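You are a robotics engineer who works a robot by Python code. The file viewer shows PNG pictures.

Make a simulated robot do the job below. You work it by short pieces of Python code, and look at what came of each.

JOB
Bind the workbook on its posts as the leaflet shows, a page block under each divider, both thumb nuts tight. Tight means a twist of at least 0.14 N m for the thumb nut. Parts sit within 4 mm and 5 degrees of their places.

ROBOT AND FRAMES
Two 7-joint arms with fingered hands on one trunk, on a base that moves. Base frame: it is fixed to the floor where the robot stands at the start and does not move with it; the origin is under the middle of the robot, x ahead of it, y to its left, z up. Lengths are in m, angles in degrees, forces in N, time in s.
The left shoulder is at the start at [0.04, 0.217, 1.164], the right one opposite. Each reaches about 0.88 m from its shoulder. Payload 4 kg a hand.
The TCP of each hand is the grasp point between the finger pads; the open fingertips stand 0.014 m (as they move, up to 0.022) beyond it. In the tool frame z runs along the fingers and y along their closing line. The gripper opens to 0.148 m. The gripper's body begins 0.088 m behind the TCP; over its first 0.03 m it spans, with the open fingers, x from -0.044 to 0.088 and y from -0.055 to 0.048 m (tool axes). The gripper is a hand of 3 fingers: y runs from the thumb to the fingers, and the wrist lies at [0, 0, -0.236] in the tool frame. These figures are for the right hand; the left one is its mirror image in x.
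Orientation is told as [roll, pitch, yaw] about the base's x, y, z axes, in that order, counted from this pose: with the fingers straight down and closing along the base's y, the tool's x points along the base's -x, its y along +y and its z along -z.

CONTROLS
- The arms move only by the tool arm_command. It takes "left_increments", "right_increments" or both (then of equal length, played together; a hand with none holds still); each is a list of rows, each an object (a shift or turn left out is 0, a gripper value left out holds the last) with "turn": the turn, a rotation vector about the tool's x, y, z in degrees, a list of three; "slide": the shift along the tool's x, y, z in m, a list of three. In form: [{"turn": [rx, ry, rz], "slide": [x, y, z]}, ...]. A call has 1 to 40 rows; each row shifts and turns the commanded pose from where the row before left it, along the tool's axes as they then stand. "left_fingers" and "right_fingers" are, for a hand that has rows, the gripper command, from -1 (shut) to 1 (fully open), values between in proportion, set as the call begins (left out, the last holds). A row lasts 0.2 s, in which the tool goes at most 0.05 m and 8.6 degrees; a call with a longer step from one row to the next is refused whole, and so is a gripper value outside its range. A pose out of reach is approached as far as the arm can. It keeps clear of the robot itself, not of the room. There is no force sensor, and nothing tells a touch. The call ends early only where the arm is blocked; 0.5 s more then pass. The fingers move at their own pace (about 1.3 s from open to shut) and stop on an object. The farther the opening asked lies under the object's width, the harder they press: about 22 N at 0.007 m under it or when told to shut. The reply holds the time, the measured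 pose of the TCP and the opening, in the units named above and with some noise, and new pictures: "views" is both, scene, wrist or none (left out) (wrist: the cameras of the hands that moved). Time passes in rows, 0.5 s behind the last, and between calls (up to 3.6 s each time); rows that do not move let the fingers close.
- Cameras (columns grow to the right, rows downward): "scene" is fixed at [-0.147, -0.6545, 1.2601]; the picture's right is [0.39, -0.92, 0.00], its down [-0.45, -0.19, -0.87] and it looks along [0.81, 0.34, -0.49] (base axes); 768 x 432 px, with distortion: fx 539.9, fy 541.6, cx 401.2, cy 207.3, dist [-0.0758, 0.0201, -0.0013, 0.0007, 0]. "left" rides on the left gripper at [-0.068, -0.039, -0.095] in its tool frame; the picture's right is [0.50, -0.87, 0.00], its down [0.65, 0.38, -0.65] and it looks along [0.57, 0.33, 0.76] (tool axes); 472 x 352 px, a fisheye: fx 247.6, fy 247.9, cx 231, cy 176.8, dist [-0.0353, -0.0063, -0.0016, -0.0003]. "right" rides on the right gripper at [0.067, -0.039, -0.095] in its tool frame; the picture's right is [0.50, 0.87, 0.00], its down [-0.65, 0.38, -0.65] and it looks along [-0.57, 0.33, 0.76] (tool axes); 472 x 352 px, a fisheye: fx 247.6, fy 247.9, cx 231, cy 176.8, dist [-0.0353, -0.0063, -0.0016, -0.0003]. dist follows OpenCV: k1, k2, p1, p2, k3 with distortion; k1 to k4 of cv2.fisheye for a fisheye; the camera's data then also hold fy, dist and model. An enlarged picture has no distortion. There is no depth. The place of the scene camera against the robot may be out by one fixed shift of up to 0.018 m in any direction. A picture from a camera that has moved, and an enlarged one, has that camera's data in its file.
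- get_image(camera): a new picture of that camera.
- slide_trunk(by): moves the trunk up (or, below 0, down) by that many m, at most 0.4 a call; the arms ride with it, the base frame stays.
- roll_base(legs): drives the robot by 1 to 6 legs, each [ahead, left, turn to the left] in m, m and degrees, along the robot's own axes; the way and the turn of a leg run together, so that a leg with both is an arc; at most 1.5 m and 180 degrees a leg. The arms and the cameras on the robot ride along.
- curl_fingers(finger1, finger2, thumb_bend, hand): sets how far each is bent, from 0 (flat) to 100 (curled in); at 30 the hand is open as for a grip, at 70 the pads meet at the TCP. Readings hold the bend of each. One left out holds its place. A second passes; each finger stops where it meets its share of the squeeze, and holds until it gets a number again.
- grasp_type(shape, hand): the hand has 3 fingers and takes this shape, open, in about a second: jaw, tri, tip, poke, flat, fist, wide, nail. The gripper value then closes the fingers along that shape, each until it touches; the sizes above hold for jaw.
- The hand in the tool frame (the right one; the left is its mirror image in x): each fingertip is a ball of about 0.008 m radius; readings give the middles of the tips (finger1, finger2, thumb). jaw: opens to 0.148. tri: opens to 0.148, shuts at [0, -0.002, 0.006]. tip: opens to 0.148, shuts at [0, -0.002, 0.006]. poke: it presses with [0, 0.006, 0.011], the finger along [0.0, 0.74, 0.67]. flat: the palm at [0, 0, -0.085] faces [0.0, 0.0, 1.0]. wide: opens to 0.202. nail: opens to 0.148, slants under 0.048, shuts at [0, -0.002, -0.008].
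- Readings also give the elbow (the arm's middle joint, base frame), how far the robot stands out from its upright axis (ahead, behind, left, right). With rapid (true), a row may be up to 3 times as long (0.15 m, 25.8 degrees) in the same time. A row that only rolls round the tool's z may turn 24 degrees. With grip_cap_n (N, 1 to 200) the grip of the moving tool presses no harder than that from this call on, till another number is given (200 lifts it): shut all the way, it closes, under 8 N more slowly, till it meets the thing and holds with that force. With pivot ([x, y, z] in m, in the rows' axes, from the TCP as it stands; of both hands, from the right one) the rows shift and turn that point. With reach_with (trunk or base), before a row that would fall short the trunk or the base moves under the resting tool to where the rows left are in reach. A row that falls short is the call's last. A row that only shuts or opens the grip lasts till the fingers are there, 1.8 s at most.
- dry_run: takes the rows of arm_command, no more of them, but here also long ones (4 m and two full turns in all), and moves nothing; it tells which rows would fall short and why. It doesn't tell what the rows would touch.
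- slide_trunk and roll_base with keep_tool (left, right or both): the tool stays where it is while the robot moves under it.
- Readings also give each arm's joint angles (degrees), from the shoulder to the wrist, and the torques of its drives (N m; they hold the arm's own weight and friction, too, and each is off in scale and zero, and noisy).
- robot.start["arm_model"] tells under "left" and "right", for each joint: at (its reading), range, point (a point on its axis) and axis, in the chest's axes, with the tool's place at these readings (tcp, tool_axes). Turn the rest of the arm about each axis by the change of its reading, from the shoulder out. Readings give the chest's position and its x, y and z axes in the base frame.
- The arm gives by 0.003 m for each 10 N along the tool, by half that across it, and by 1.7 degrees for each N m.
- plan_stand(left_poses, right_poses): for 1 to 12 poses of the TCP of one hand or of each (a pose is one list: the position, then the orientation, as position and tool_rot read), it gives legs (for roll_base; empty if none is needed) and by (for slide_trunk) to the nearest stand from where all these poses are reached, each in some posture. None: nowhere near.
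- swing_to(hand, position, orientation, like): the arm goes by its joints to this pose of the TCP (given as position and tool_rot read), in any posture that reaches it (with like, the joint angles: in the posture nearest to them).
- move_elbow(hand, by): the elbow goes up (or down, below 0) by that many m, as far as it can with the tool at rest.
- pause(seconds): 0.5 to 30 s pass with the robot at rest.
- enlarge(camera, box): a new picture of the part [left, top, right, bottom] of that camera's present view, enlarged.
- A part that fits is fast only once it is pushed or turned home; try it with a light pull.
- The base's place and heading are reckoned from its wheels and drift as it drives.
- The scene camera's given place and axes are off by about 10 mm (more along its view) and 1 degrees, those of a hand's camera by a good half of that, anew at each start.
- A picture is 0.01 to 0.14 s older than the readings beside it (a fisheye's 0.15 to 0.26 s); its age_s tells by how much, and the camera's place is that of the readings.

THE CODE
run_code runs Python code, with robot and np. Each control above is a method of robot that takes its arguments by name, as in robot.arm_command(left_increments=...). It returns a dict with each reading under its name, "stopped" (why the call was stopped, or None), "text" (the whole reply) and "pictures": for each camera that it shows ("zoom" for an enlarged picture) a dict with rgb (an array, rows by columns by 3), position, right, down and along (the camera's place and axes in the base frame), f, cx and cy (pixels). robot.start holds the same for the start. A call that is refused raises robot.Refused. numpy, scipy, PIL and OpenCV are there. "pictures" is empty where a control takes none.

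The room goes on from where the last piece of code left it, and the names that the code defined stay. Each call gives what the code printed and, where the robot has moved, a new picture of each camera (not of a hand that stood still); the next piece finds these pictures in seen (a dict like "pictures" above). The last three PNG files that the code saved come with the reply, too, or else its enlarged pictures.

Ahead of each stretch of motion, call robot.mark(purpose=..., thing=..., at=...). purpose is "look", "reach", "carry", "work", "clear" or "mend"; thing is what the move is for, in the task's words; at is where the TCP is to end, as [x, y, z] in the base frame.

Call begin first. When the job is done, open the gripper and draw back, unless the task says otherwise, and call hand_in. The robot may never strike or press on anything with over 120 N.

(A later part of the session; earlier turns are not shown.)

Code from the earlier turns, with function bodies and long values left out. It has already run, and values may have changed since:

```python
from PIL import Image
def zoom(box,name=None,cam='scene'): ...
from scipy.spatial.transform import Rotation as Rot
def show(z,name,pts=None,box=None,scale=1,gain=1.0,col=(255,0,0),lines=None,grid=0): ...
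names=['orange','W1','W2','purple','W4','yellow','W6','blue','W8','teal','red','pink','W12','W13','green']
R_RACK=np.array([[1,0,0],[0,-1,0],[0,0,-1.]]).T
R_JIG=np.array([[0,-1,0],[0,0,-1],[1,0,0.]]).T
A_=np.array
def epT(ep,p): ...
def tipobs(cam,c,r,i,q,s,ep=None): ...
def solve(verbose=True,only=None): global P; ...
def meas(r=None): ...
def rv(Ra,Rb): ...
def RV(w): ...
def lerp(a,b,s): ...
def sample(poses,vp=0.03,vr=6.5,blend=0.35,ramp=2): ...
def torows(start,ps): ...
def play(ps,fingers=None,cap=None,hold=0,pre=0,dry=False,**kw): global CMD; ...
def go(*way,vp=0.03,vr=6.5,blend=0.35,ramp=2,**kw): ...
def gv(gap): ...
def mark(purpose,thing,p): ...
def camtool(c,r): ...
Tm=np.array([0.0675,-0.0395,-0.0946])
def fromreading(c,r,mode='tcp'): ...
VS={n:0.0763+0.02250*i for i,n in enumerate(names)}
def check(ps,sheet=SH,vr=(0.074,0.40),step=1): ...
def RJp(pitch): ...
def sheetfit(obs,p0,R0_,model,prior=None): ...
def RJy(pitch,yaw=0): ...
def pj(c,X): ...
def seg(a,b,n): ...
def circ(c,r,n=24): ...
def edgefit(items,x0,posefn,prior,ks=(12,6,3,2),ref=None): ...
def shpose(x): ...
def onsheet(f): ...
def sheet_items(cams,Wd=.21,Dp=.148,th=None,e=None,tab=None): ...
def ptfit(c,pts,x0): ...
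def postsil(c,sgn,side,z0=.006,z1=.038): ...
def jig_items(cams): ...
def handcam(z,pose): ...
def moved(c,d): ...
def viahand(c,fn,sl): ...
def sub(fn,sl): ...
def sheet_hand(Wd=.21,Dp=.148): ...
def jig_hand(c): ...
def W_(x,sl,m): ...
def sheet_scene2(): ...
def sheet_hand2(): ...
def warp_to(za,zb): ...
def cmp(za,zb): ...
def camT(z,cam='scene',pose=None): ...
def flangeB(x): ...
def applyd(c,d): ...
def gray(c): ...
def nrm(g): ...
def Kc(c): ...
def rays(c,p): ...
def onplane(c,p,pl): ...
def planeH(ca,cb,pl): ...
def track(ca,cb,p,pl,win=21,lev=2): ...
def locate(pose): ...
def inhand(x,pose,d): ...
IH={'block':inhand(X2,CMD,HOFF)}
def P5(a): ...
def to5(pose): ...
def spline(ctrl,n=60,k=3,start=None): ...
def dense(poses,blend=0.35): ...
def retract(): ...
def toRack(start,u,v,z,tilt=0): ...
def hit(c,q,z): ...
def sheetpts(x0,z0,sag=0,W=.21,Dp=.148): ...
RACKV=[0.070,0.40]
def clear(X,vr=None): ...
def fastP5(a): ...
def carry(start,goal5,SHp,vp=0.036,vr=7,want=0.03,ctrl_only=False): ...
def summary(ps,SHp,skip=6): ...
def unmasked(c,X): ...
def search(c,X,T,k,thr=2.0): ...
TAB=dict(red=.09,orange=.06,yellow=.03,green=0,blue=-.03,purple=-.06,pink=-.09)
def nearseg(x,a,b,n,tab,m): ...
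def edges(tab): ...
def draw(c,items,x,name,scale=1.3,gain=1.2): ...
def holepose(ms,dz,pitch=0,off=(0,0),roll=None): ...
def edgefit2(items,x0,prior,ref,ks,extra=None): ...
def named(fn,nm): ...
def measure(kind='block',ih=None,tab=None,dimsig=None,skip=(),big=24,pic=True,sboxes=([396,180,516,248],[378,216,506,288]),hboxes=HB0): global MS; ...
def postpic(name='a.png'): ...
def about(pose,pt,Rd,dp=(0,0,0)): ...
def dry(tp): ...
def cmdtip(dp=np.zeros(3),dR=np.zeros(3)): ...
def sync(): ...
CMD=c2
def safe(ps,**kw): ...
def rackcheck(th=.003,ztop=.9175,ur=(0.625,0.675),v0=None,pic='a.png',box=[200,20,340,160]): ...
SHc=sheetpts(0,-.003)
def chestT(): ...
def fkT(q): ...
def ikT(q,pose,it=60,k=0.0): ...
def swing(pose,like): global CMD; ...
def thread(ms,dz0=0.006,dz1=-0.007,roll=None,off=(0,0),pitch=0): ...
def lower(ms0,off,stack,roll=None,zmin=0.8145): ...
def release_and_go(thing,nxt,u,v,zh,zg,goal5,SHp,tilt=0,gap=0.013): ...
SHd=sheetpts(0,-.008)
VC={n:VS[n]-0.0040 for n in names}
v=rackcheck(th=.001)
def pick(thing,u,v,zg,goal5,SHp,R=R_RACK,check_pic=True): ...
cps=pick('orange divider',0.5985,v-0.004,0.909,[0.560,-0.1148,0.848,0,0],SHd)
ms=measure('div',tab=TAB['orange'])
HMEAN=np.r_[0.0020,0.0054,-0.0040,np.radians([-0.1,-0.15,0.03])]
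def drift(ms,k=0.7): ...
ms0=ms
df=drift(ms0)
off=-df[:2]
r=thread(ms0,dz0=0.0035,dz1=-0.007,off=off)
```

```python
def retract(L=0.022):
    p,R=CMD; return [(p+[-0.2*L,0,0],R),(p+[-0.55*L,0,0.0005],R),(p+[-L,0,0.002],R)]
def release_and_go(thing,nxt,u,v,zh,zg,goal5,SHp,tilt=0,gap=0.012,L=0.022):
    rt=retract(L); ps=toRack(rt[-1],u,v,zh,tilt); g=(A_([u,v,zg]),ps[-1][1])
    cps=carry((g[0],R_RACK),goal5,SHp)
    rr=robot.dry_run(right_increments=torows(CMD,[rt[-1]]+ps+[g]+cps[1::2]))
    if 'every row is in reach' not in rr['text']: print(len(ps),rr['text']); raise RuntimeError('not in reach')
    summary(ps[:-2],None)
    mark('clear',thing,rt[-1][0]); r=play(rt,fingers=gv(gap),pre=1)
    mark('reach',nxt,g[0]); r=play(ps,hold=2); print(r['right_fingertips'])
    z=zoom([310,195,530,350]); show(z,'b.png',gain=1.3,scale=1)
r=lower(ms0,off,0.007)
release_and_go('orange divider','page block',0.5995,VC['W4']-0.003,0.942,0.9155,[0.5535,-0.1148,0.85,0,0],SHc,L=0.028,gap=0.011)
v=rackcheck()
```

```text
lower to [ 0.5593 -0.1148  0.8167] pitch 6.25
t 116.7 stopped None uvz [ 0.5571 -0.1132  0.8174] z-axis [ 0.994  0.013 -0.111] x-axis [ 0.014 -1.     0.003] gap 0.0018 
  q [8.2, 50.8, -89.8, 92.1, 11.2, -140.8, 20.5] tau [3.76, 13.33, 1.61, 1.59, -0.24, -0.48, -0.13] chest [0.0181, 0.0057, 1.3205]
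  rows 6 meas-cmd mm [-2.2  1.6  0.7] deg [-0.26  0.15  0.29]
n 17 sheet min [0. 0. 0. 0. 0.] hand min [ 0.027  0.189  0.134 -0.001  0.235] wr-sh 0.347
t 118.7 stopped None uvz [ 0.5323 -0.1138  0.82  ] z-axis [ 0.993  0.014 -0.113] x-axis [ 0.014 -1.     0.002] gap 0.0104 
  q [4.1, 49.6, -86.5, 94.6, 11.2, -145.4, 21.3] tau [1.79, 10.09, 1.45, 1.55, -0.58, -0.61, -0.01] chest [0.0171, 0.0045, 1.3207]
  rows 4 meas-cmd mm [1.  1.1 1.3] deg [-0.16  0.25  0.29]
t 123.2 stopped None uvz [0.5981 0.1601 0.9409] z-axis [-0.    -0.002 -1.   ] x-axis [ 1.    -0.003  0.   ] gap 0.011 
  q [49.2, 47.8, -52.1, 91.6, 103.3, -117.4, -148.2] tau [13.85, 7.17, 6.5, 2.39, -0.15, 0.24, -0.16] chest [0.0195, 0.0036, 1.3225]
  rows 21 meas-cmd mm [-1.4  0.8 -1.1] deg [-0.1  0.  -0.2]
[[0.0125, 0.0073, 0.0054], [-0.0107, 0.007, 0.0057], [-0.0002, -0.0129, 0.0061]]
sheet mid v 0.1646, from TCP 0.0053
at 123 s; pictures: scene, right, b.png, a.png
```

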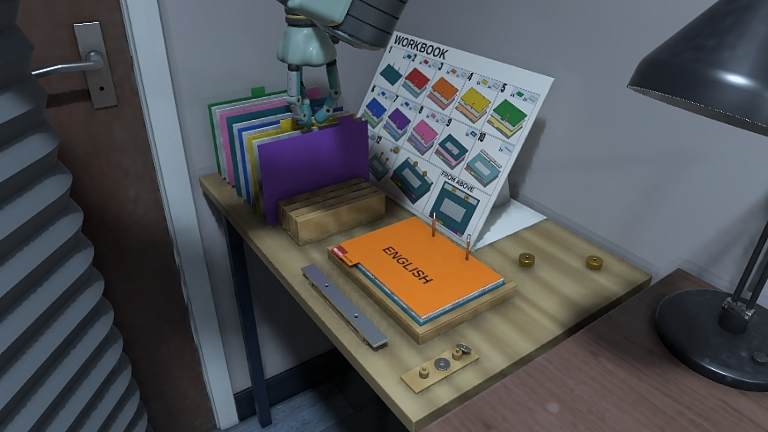

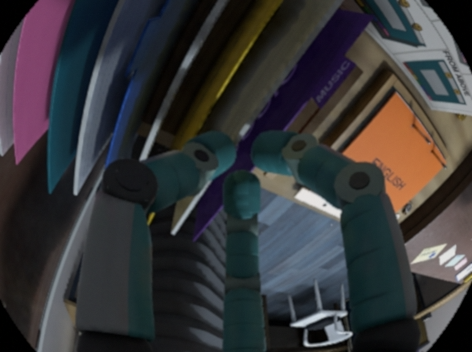

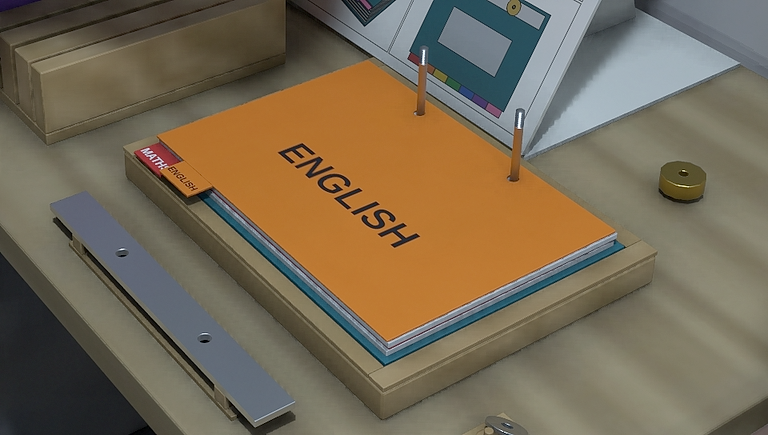

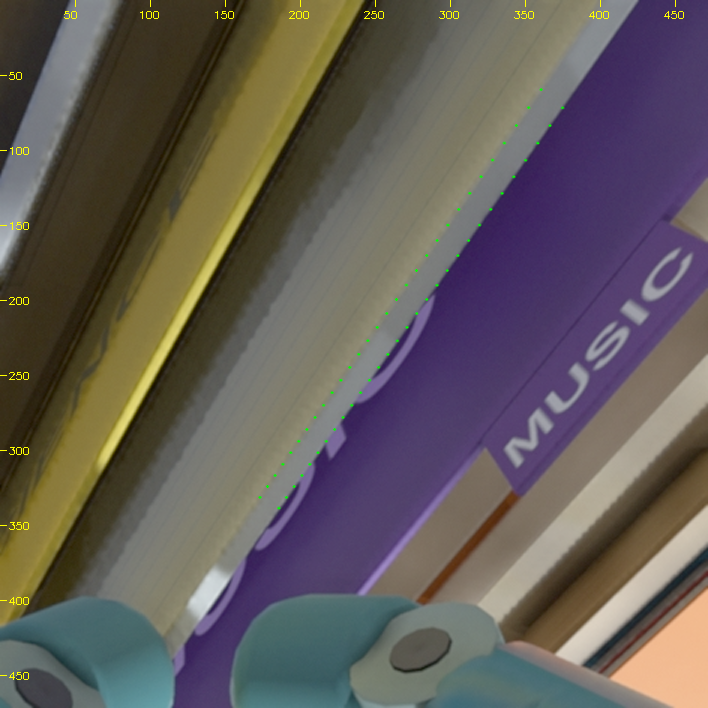

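```python
cps=pick('page block',0.600,v-0.0060,0.9150,[0.5535,-0.1148,0.85,0,0],SHc)
z=zoom([250,90,378,162]); show(z,'a.png',gain=1.5,scale=1)
```

```text
n 27 sheet min [0.029 0.073 0.018 0.072 0.289] hand min [-0.021  0.163  0.126  0.014  0.214] wr-sh 0.305
t 124.6 stopped None uvz [0.6    0.1594 0.916 ] z-axis [ 0.  0. -1.] x-axis [ 1.    -0.005  0.   ] gap 0.011 
  q [46.4, 46.6, -51.2, 89.0, 98.9, -113.8, -152.2] tau [13.51, 7.32, 5.34, 1.78, -0.16, 0.21, -0.05] chest [0.0197, 0.004, 1.3225]
  rows 5 meas-cmd mm [0.  0.8 1. ] deg [ 0.   0.  -0.3]
t 126.5 stopped None uvz [0.6007 0.1585 0.9142] z-axis [ 0.     0.002 -1.   ] x-axis [ 1.    -0.005 -0.   ] gap 0.003 
  q [46.3, 46.8, -51.2, 89.3, 98.9, -113.7, -152.1] tau [14.31, 8.03, 6.15, 2.4, 0.01, 0.08, -0.03] chest [0.0199, 0.004, 1.3225]
  rows 2 meas-cmd mm [ 0.7 -0.1 -0.8] deg [ 0.1 -0.  -0.3]
[[0.0065, 0.0044, 0.0039], [-0.0048, 0.0034, 0.0055], [0.0001, -0.0092, 0.0052]]
at 126 s; pictures: scene, right, c.png, a.png
```

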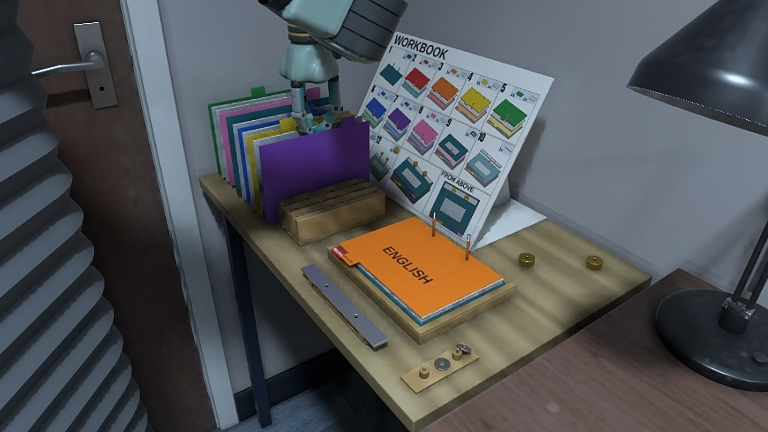

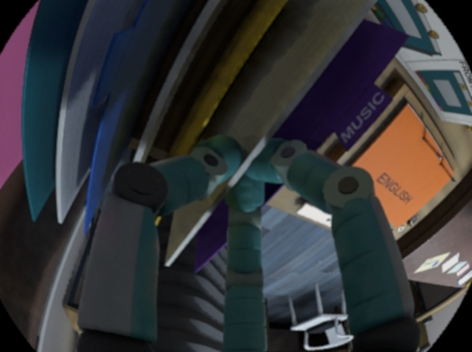

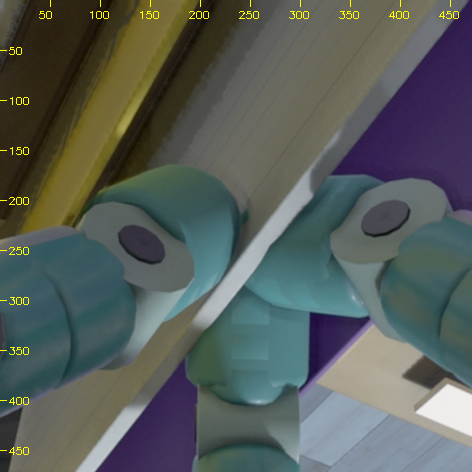

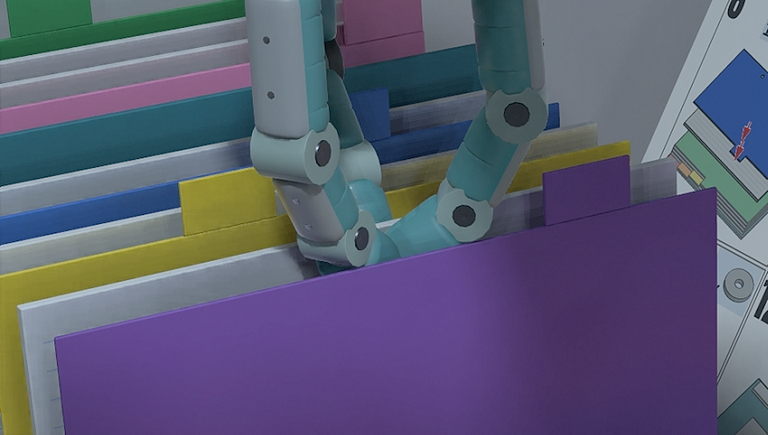

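```python
mark('carry','page block',[0.554,-0.115,0.82])
r=safe(cps,hold=3); print(r['right_fingertips'])
ms=measure('block'); print(drift(ms)*1000)
```

```text
t 132.7 stopped None uvz [ 0.5551 -0.1141  0.8498] z-axis [ 1.     0.002 -0.   ] x-axis [ 0.002 -1.     0.002] gap 0.0029 
  q [7.7, 51.4, -89.4, 95.0, 21.3, -158.3, 31.9] tau [3.03, 11.58, 1.14, 2.42, -0.61, -0.62, -0.09] chest [0.0183, 0.0038, 1.3205]
  rows 30 meas-cmd mm [ 1.6  0.7 -0.2] deg [-0.1 -0.   0.1]
[[0.0044, 0.004, 0.0044], [-0.0038, 0.0043, 0.0046], [0.0001, -0.0092, 0.0052]]
sheet [ 0.6907 -0.1089  0.8432] rpy [-1.39  4.5   0.02] sd [0.08 0.08 0.06] dims [  2.93  12.31 104.73 148.32   3.16]
hole-post mm A [2.24 0.37 9.3 ] B [ 2.15  0.39 11.42] | cam [ 2.7  4.5 -3. ] [-0.18 -0.31 -0.05] leaf (97, 0.03)
far65:0.06 left14:0.14 hA37:0.13 hB36:0.14 far31:0.06 right55:0.29 near42:0.51 hB37:0.16 Hfar39:0.12 Hright36:0.08 Hnear37:0.52 Hfar44:0.29 Hnear8:0.38 Hleft23:0.05 Hnear50:0.42 Hfar66:0.06 Hright47:0.12 Hnear41:0.60
[-0.665   0.8834 -1.0568]
at 133 s; pictures: scene, right, a.png
```

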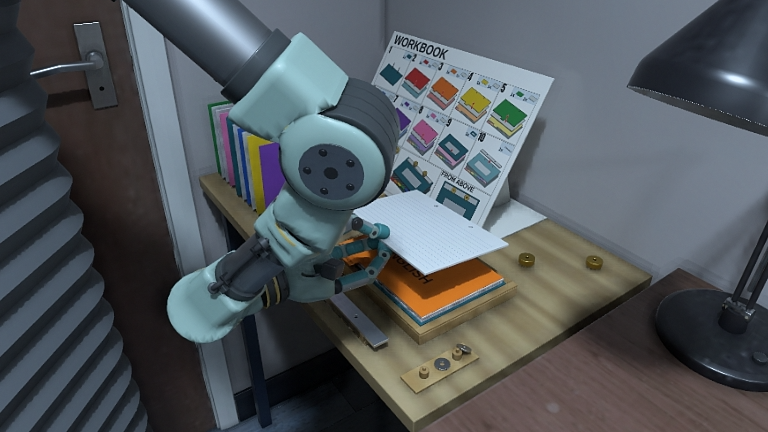

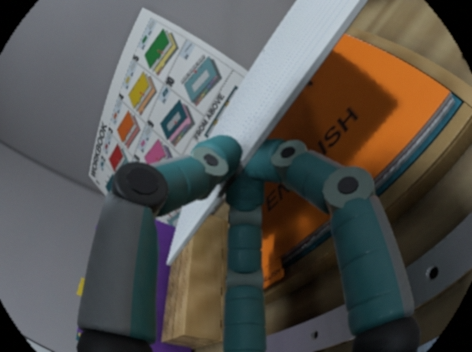

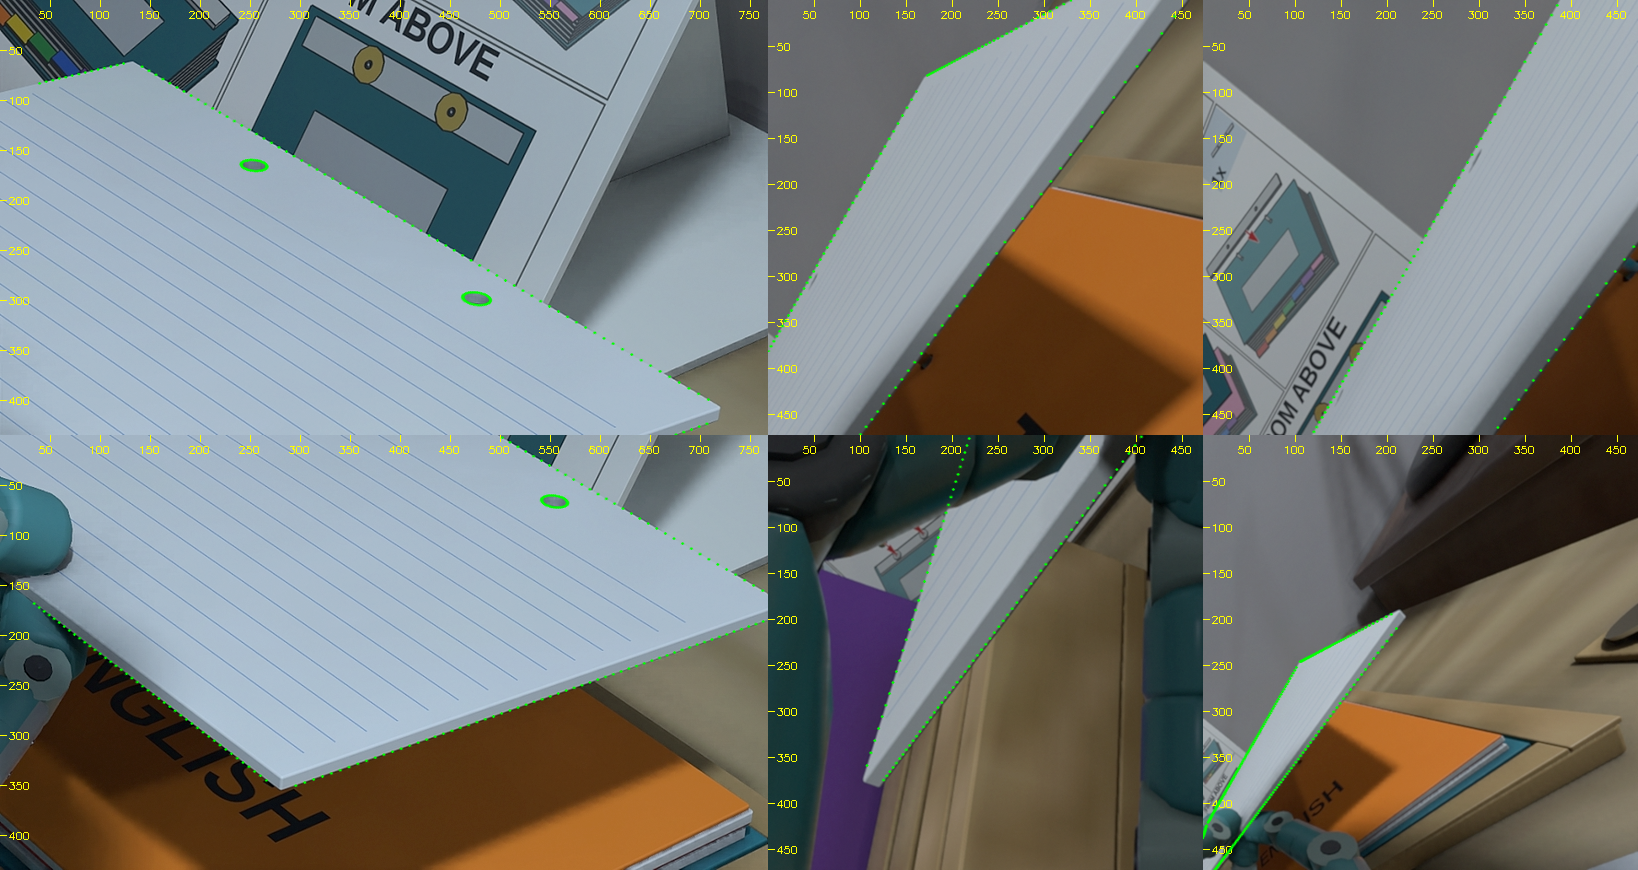

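```python
ms0=ms; IH['block']=ms['ih']; off=-drift(ms0,0.6)[:2]
r=thread(ms0,dz0=0.0055,dz1=-0.007,off=off)
```

```text
t 134.7 stopped None uvz [ 0.5519 -0.1159  0.8324] z-axis [ 1.     0.002 -0.   ] x-axis [ 0.002 -1.     0.003] gap 0.0029 
  q [3.3, 48.9, -83.1, 90.1, 9.4, -147.7, 22.8] tau [2.65, 10.84, 1.28, 2.21, -0.61, -0.78, -0.03] chest [0.0181, 0.0039, 1.3206]
  rows 8 meas-cmd mm [ 0.   0.2 -0.2] deg [-0.2  -0.    0.03]
at 135 s; pictures: scene, right, a.png
```

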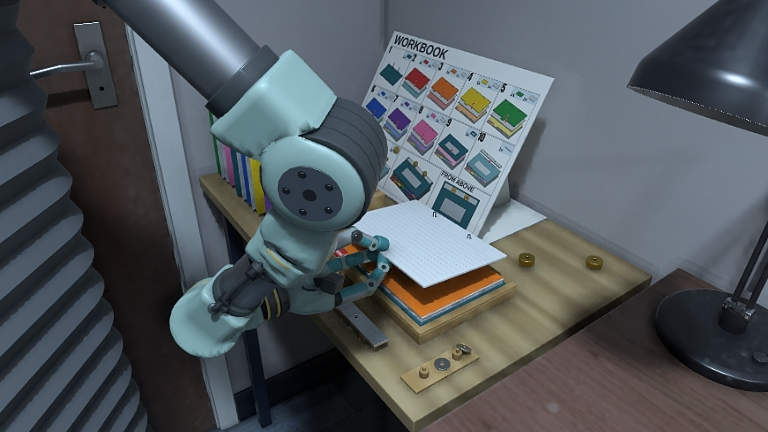

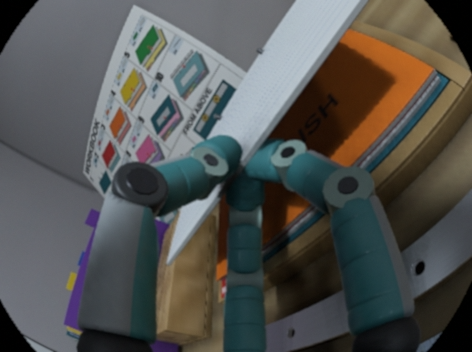

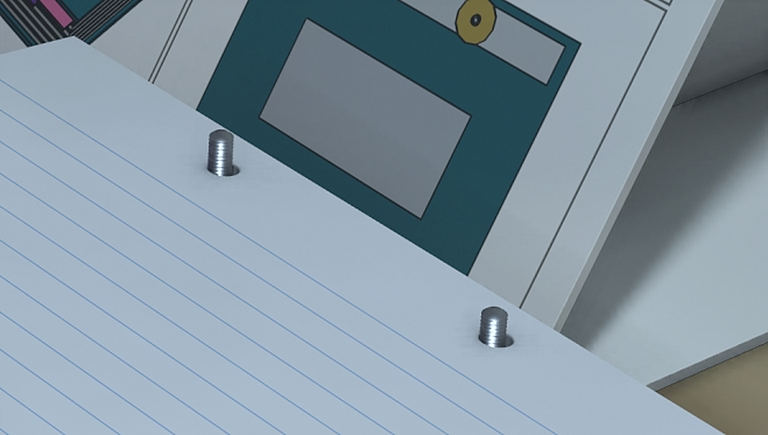

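```python
r=lower(ms0,off+[-0.0003,0.0003],0.008)
SHy=sheetpts(.022,.009,1)
RACKV[0]=0.135
release_and_go('page block','yellow divider',0.577,VC['yellow']-0.001,0.955,0.9255,[0.542,-0.092,0.85,-0.5,0],SHy,gap=0.014)
v=rackcheck(th=.001,ur=(0.605,0.65),v0=CMD[0][1]+.006)
```

```text
lower to [ 0.5531 -0.1157  0.8179] pitch 6.75
t 136.2 stopped None uvz [ 0.5535 -0.1156  0.8176] z-axis [ 0.993  0.002 -0.117] x-axis [ 0.002 -1.     0.   ] gap 0.0029 
  q [6.2, 50.9, -87.2, 93.6, 10.6, -141.3, 19.6] tau [2.46, 12.39, 1.05, 1.47, -0.52, -0.78, -0.08] chest [0.0182, 0.004, 1.3206]
  rows 6 meas-cmd mm [ 0.4  0.1 -0.3] deg [-0.01 -0.05  0.03]
n 17 sheet min [0. 0. 0. 0. 0.] hand min [0.038 0.194 0.135 0.001 0.212] wr-sh 0.347
t 138.9 stopped None uvz [ 0.5297 -0.1144  0.8205] z-axis [ 0.993  0.002 -0.117] x-axis [ 0.002 -1.     0.   ] gap 0.0132 
  q [2.5, 49.5, -84.2, 95.6, 10.5, -145.5, 20.2] tau [2.1, 10.76, 1.12, 2.03, -0.54, -0.52, -0.1] chest [0.0179, 0.004, 1.3206]
  rows 4 meas-cmd mm [-1.4  1.3  0.6] deg [-0.01 -0.05  0.03]
t 144.2 stopped None uvz [0.5778 0.1824 0.9524] z-axis [-0.    -0.003 -1.   ] x-axis [ 1. -0.  0.] gap 0.0132 
  q [53.3, 46.3, -56.4, 94.0, 106.0, -119.0, -142.3] tau [15.29, 6.52, 6.84, 1.67, 0.08, 0.16, -0.07] chest [0.0197, 0.0037, 1.3207]
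  rows 21 meas-cmd mm [ 0.8 -1.4 -2.6] deg [-0.2  0.   0. ]
[[0.0136, 0.0077, 0.006], [-0.0131, 0.0062, 0.0064], [0.0, -0.0154, 0.0061]]
sheet mid v 0.1900, from TCP 0.0062
at 144 s; pictures: scene, right, b.png, a.png
```

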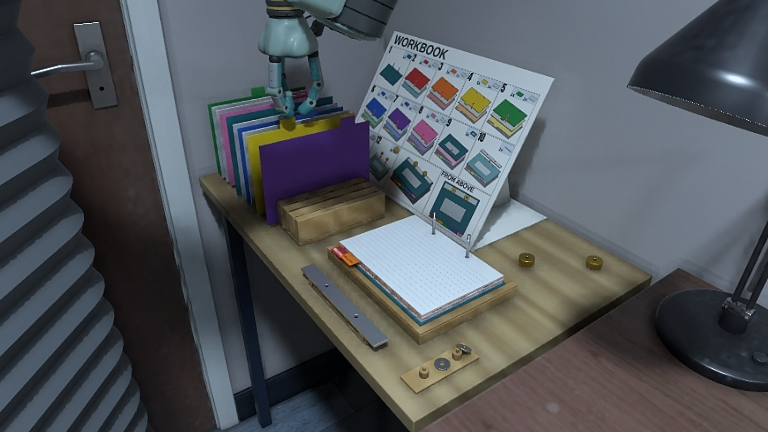

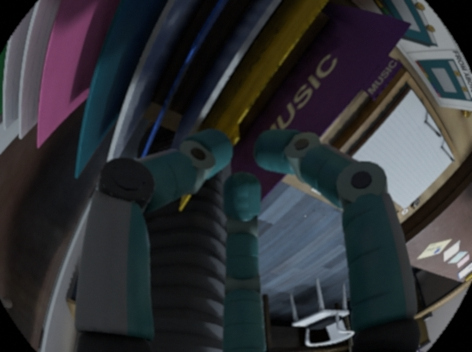

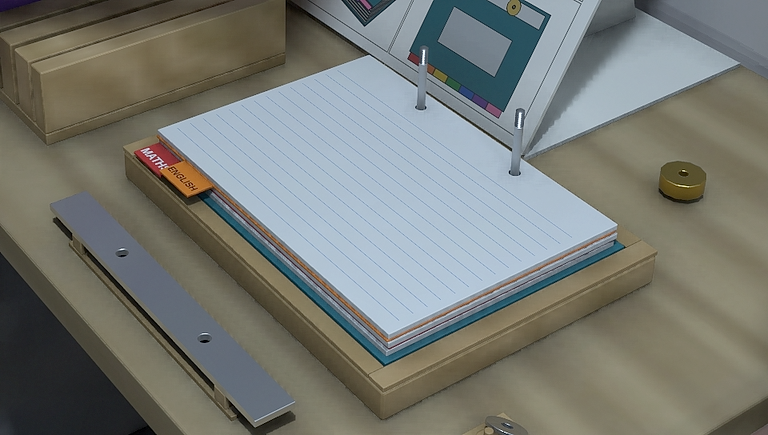

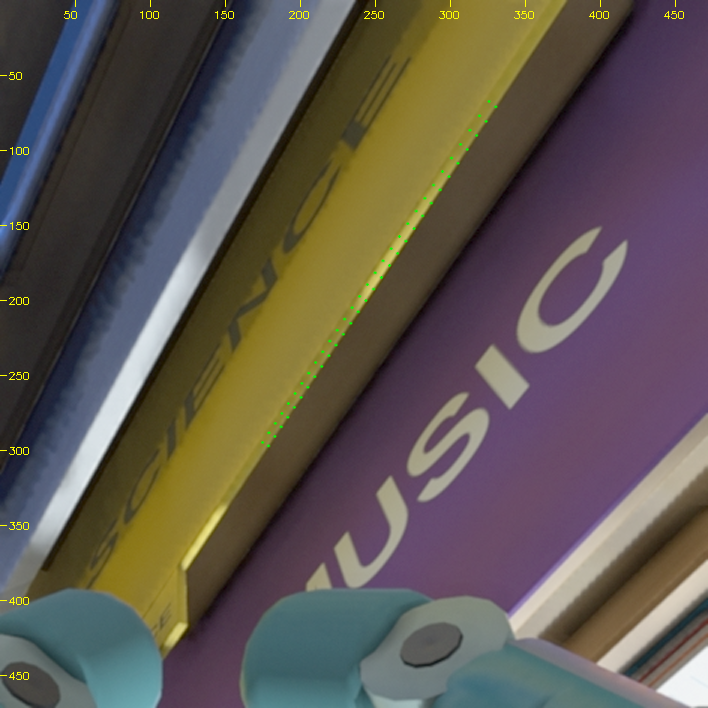

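```python
SHy=sheetpts(.026,.009,1)
cps=pick('yellow divider',0.5735,v-0.0062,0.9255,[0.542,-0.089,0.851,-0.5,0],SHy)
mark('carry','yellow divider',[0.542,-0.089,0.82])
r=safe(cps,hold=3); print(r['right_fingertips'])
ih=(A_([0.025,0.002,0.145]),R_JIG.T@Rot.from_euler('xyz',[0.5,3,0.6],degrees=True).as_matrix())
ms=measure('div',ih=ih,tab=TAB['yellow']); print(drift(ms)*1000)
```

```text
n 26 sheet min [0.029 0.039 0.019 0.073 0.255] hand min [-0.011  0.191  0.132  0.015  0.189] wr-sh 0.295
t 145.5 stopped None uvz [0.5743 0.1849 0.9258] z-axis [-0.002 -0.003 -1.   ] x-axis [ 1.    -0.    -0.002] gap 0.0132 
  q [50.2, 44.9, -55.9, 92.5, 101.6, -115.9, -144.7] tau [14.61, 5.94, 6.17, 1.67, -0.11, 0.32, -0.04] chest [0.0196, 0.0038, 1.3207]
  rows 5 meas-cmd mm [0.8 1.1 0.3] deg [-0.2  0.1  0. ]
t 146.7 stopped None uvz [0.5745 0.185  0.9258] z-axis [-0.    -0.003 -1.   ] x-axis [ 1. -0.  0.] gap 0.0006 
  q [50.2, 44.9, -55.9, 92.5, 101.6, -115.9, -144.7] tau [14.42, 6.62, 6.07, 2.27, -0.06, 0.16, -0.07] chest [0.0198, 0.0037, 1.3207]
  rows 2 meas-cmd mm [1.  1.2 0.3] deg [-0.2  0.  -0. ]
[[0.0056, 0.004, 0.0046], [-0.0048, 0.0035, 0.0049], [-0.0003, -0.0077, 0.0044]]
t 152.6 stopped None uvz [ 0.5408 -0.089   0.8506] z-axis [ 1.    -0.012 -0.002] x-axis [-0.012 -1.     0.002] gap 0.0012 
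  q [4.2, 47.9, -81.4, 95.6, 13.3, -154.4, 21.6] tau [2.79, 10.0, 1.4, 2.23, -0.64, -0.55, -0.05] chest [0.0182, 0.0042, 1.3207]
  rows 29 meas-cmd mm [-1.2  0.  -0.4] deg [-0.1  0.1 -0.2]
[[0.0056, 0.004, 0.0046], [-0.0048, 0.0035, 0.0049], [-0.0003, -0.0077, 0.0044]]
sheet [ 0.6885 -0.1087  0.8428] rpy [1.73 3.9  0.82] sd [0.1  0.12 0.09] dims [  1.   12.2 104.8 148.    3.1]
hole-post mm A [-0.27  0.52 11.96] B [0.43 0.56 9.74] | cam [ 1.8  6.3 -3.5] [-0.14 -0.18 -0.27] leaf (96, 0.03)
far70:0.06 left14:0.04 hA33:0.11 hB31:0.20 far32:0.09 right32:0.52 near25:0.26 hB35:0.15 Hfar48:0.09 Hnear26:0.43 Hfar50:0.18 Hnear20:0.27 Hleft9:0.06 Hnear12:0.53 Hfar76:0.13 Hnear50:0.32
[-0.0512  0.2754 -0.4118]
at 153 s; pictures: scene, right, c.png, a.png
```

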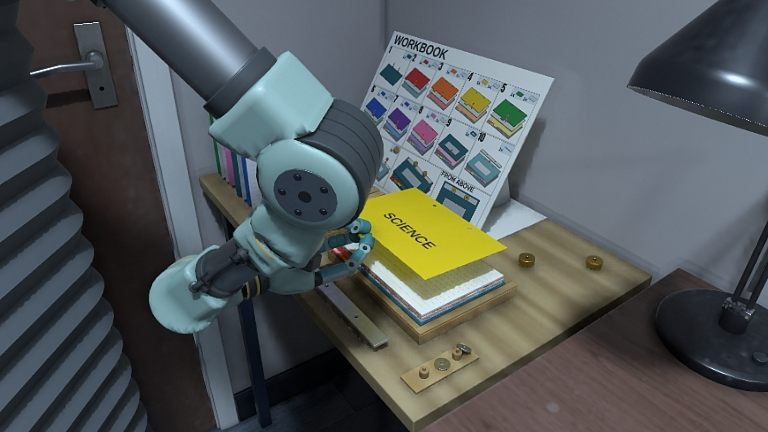

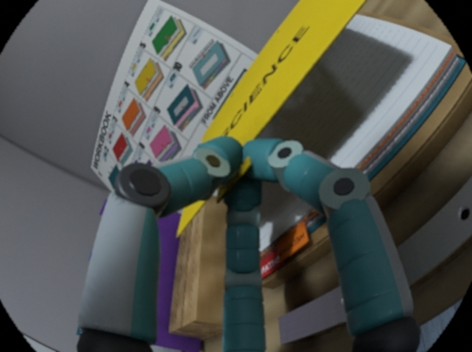

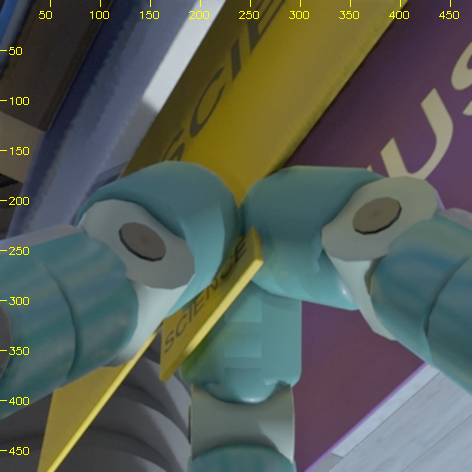

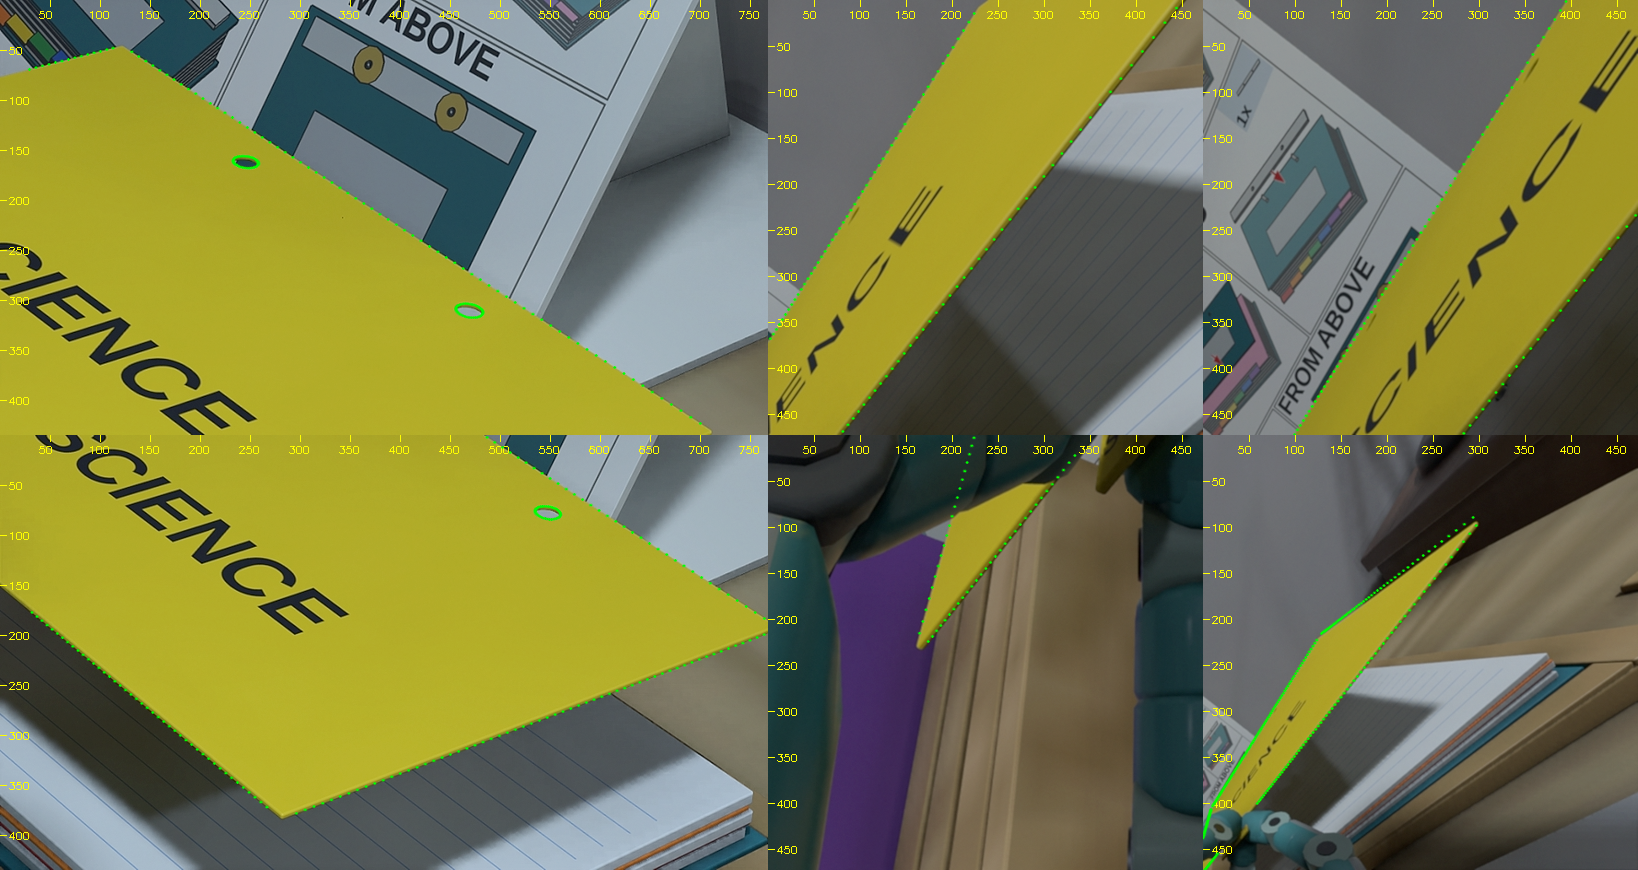

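```python
_ef2=edgefit2
def edgefit2(items,x0,prior,ref,ks,extra=None):
    for i in items:
        if 'ks' in i[0]: i[0]['ks']=max(i[0]['ks'],0.55)
    return _ef2(items,x0,prior,ref,ks,extra)
ms=measure('div',ih=ms['ih'],tab=TAB['yellow']); print(drift(ms)*1000)
```

```text
sheet [ 0.6893 -0.1078  0.842 ] rpy [1.78 3.73 0.85] sd [0.11 0.12 0.1 ] dims [  1.   12.2 104.8 148.    3.1]
hole-post mm A [ 0.52  1.5  11.29] B [1.27 1.54 9.  ] | cam [ 1.5  5.1 -4.3] [-0.07 -0.27 -0.12] leaf (96, 0.03)
far69:0.04 left14:0.04 hA33:0.13 hB35:0.22 far28:0.11 right27:0.84 near37:0.84 hB36:0.22 Hfar42:0.15 Hnear30:0.04 Hfar43:0.43 Hnear22:0.17 Hleft10:0.10 Hnear12:1.96 Hfar79:0.09 Hright48:0.45 Hnear52:0.52
[ 0.1631  0.6304 -0.1227]
at 153 s; pictures: a.png
```

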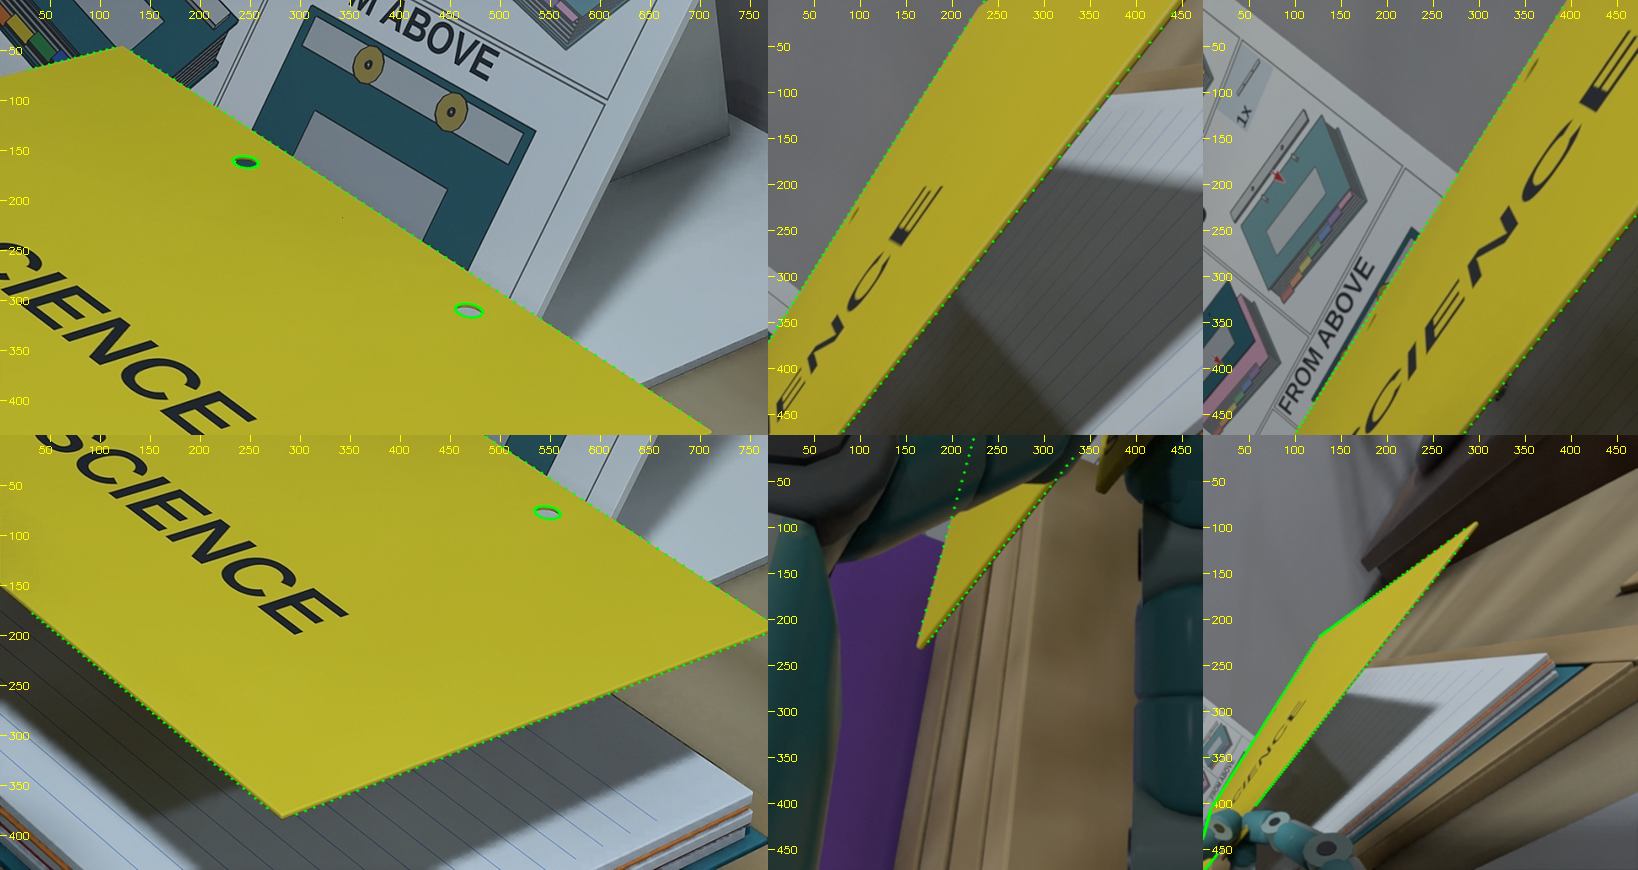

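```python
import inspect
ms0=ms; off=-drift(ms0,0.6)[:2]+A_([0.0002,0.0003]); print(off, holepose(ms0,0.004,off=off)[0])
mark('carry','yellow divider',holepose(ms0,-0.035,off=off)[0])
r=thread(ms0,dz0=0.004,dz1=-0.007,off=off)
```

```text
[ 0.0001 -0.0002] [ 0.5414 -0.0894  0.8449]
t 154.4 stopped None uvz [ 0.5418 -0.0881  0.8343] z-axis [ 1.    -0.019 -0.002] x-axis [-0.019 -1.    -0.   ] gap 0.0012 
  q [2.1, 45.6, -78.0, 91.2, 6.5, -147.4, 16.6] tau [1.51, 9.18, 1.08, 1.53, -0.59, -0.49, -0.09] chest [0.018, 0.0044, 1.3205]
  rows 8 meas-cmd mm [0.4 1.3 0.4] deg [ 0.    0.1  -0.06]
at 154 s; pictures: scene, right, a.png
```

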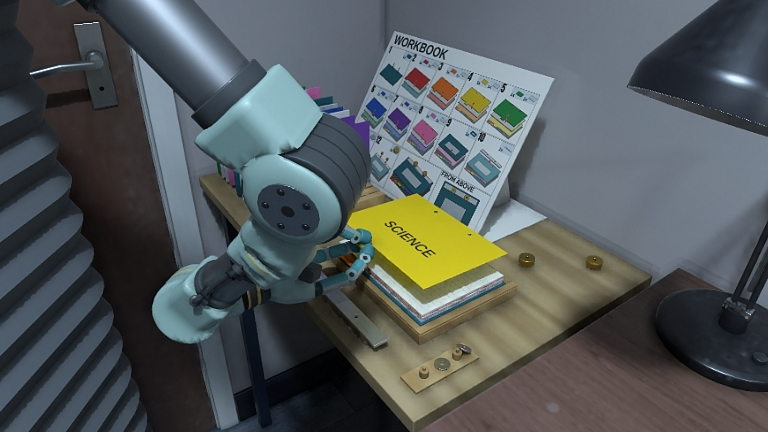

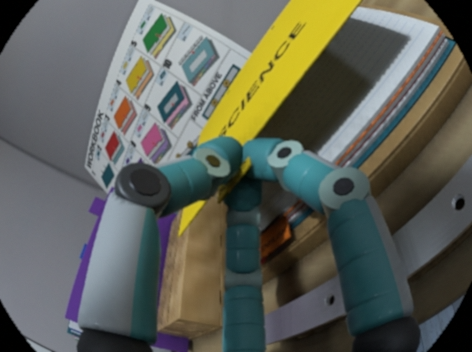

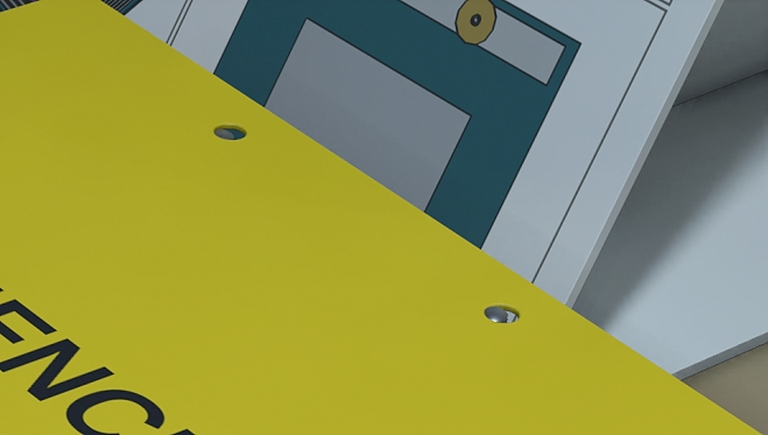

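```python
zA=zoom([430,204,450,219]); zB=zoom([457,223,477,238])
ims=[show(z,None,gain=1.2,scale=1) for z in (zA,zB)]
print([i.shape for i in ims])
Image.fromarray(np.hstack(ims)).save('b.png')
ms=measure('div',ih=ms0['ih'],tab=TAB['yellow'],big=10)
print(drift(ms))
```

```text
[(435, 768, 3), (435, 768, 3)]
sheet [ 0.6901 -0.1098  0.8319] rpy [ 0.75  1.51 -0.02] sd [0.08 0.09 0.07] dims [  1.   12.2 104.8 148.    3.1]
hole-post mm A [ 1.9  -0.52  0.45] B [ 1.59 -0.52 -0.41] | cam [ 3.4  6.2 -3. ] [-0.2  -0.24 -0.18] leaf (96, 0.03)
far65:0.07 left14:0.18 hA40:0.13 hB35:0.09 far36:0.12 right42:0.19 hB34:0.26 Hfar43:0.10 Hnear30:0.75 Hfar66:0.32 Hleft8:0.18 Hnear22:0.23 Hfar80:0.22 Hright46:0.12 Hnear50:0.55
[-0.0012  0.0001 -0.0009]
at 154 s; pictures: b.png, a.png
```

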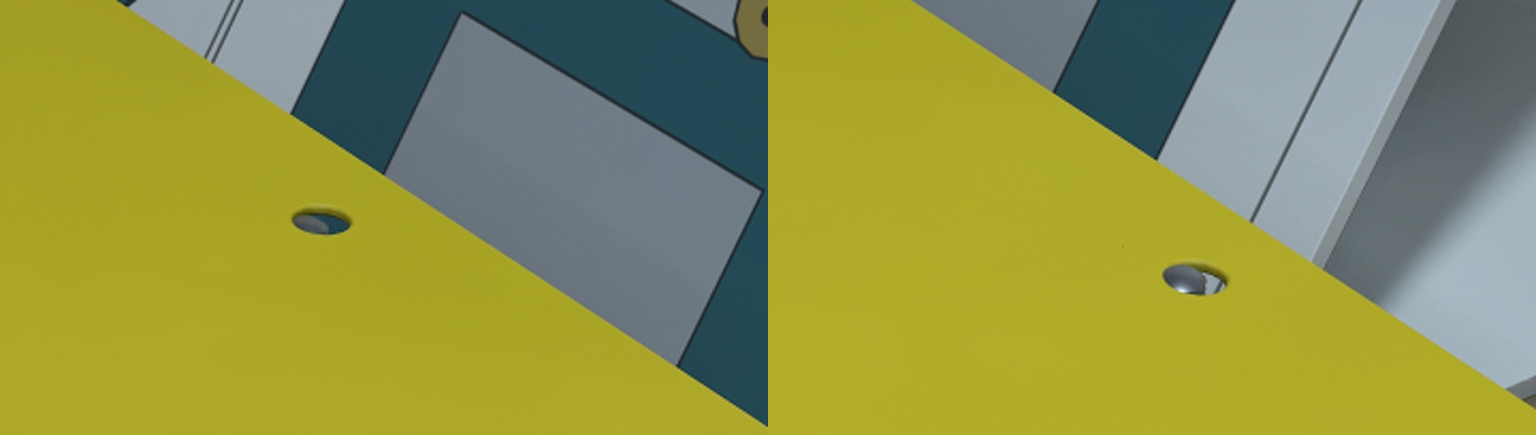

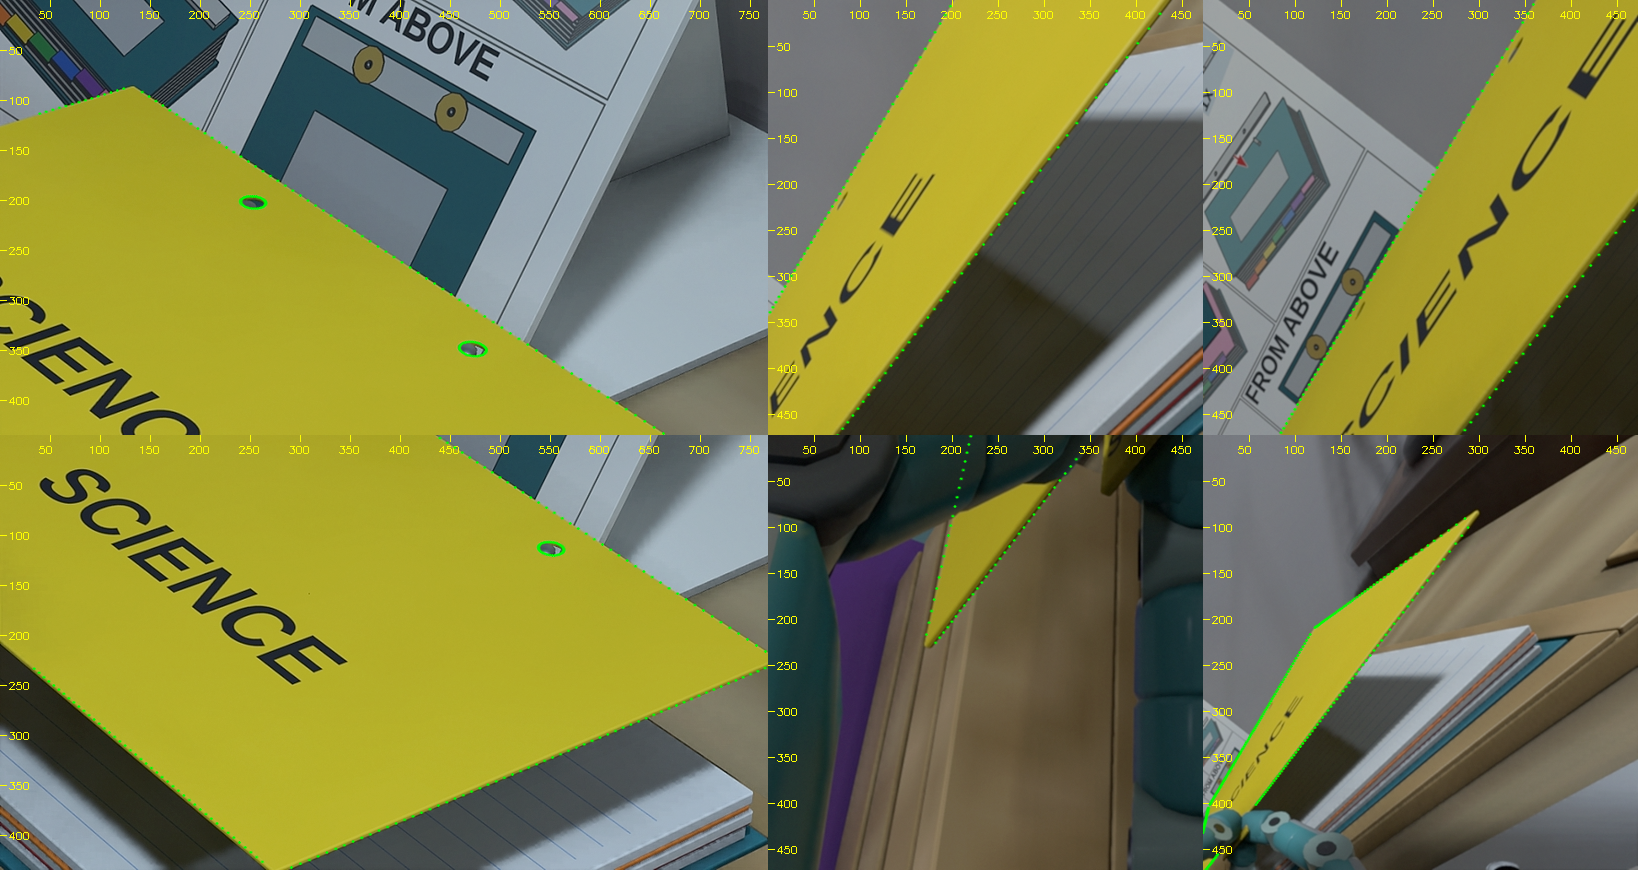

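```python
hp=holepose(ms,0.0); print(hp[0]-CMD[0])
tgt=(CMD[0]+[-0.0016,0.0005,0],CMD[1])
r=go(tgt,vp=0.001,ramp=0,hold=2); postpic()
```

```text
[-0.0019 -0.0001 -0.    ]
t 155.2 stopped None uvz [ 0.5399 -0.0871  0.8352] z-axis [ 1.    -0.019 -0.003] x-axis [-0.019 -1.    -0.   ] gap 0.0011 
  q [1.9, 45.4, -77.8, 91.4, 6.5, -147.6, 16.5] tau [1.53, 9.35, 1.99, 1.98, -0.66, -0.69, -0.11] chest [0.0181, 0.0043, 1.3205]
  rows 4 meas-cmd mm [0.1 1.7 1.3] deg [ 0.    0.2  -0.06]
at 155 s; pictures: scene, a.png
```

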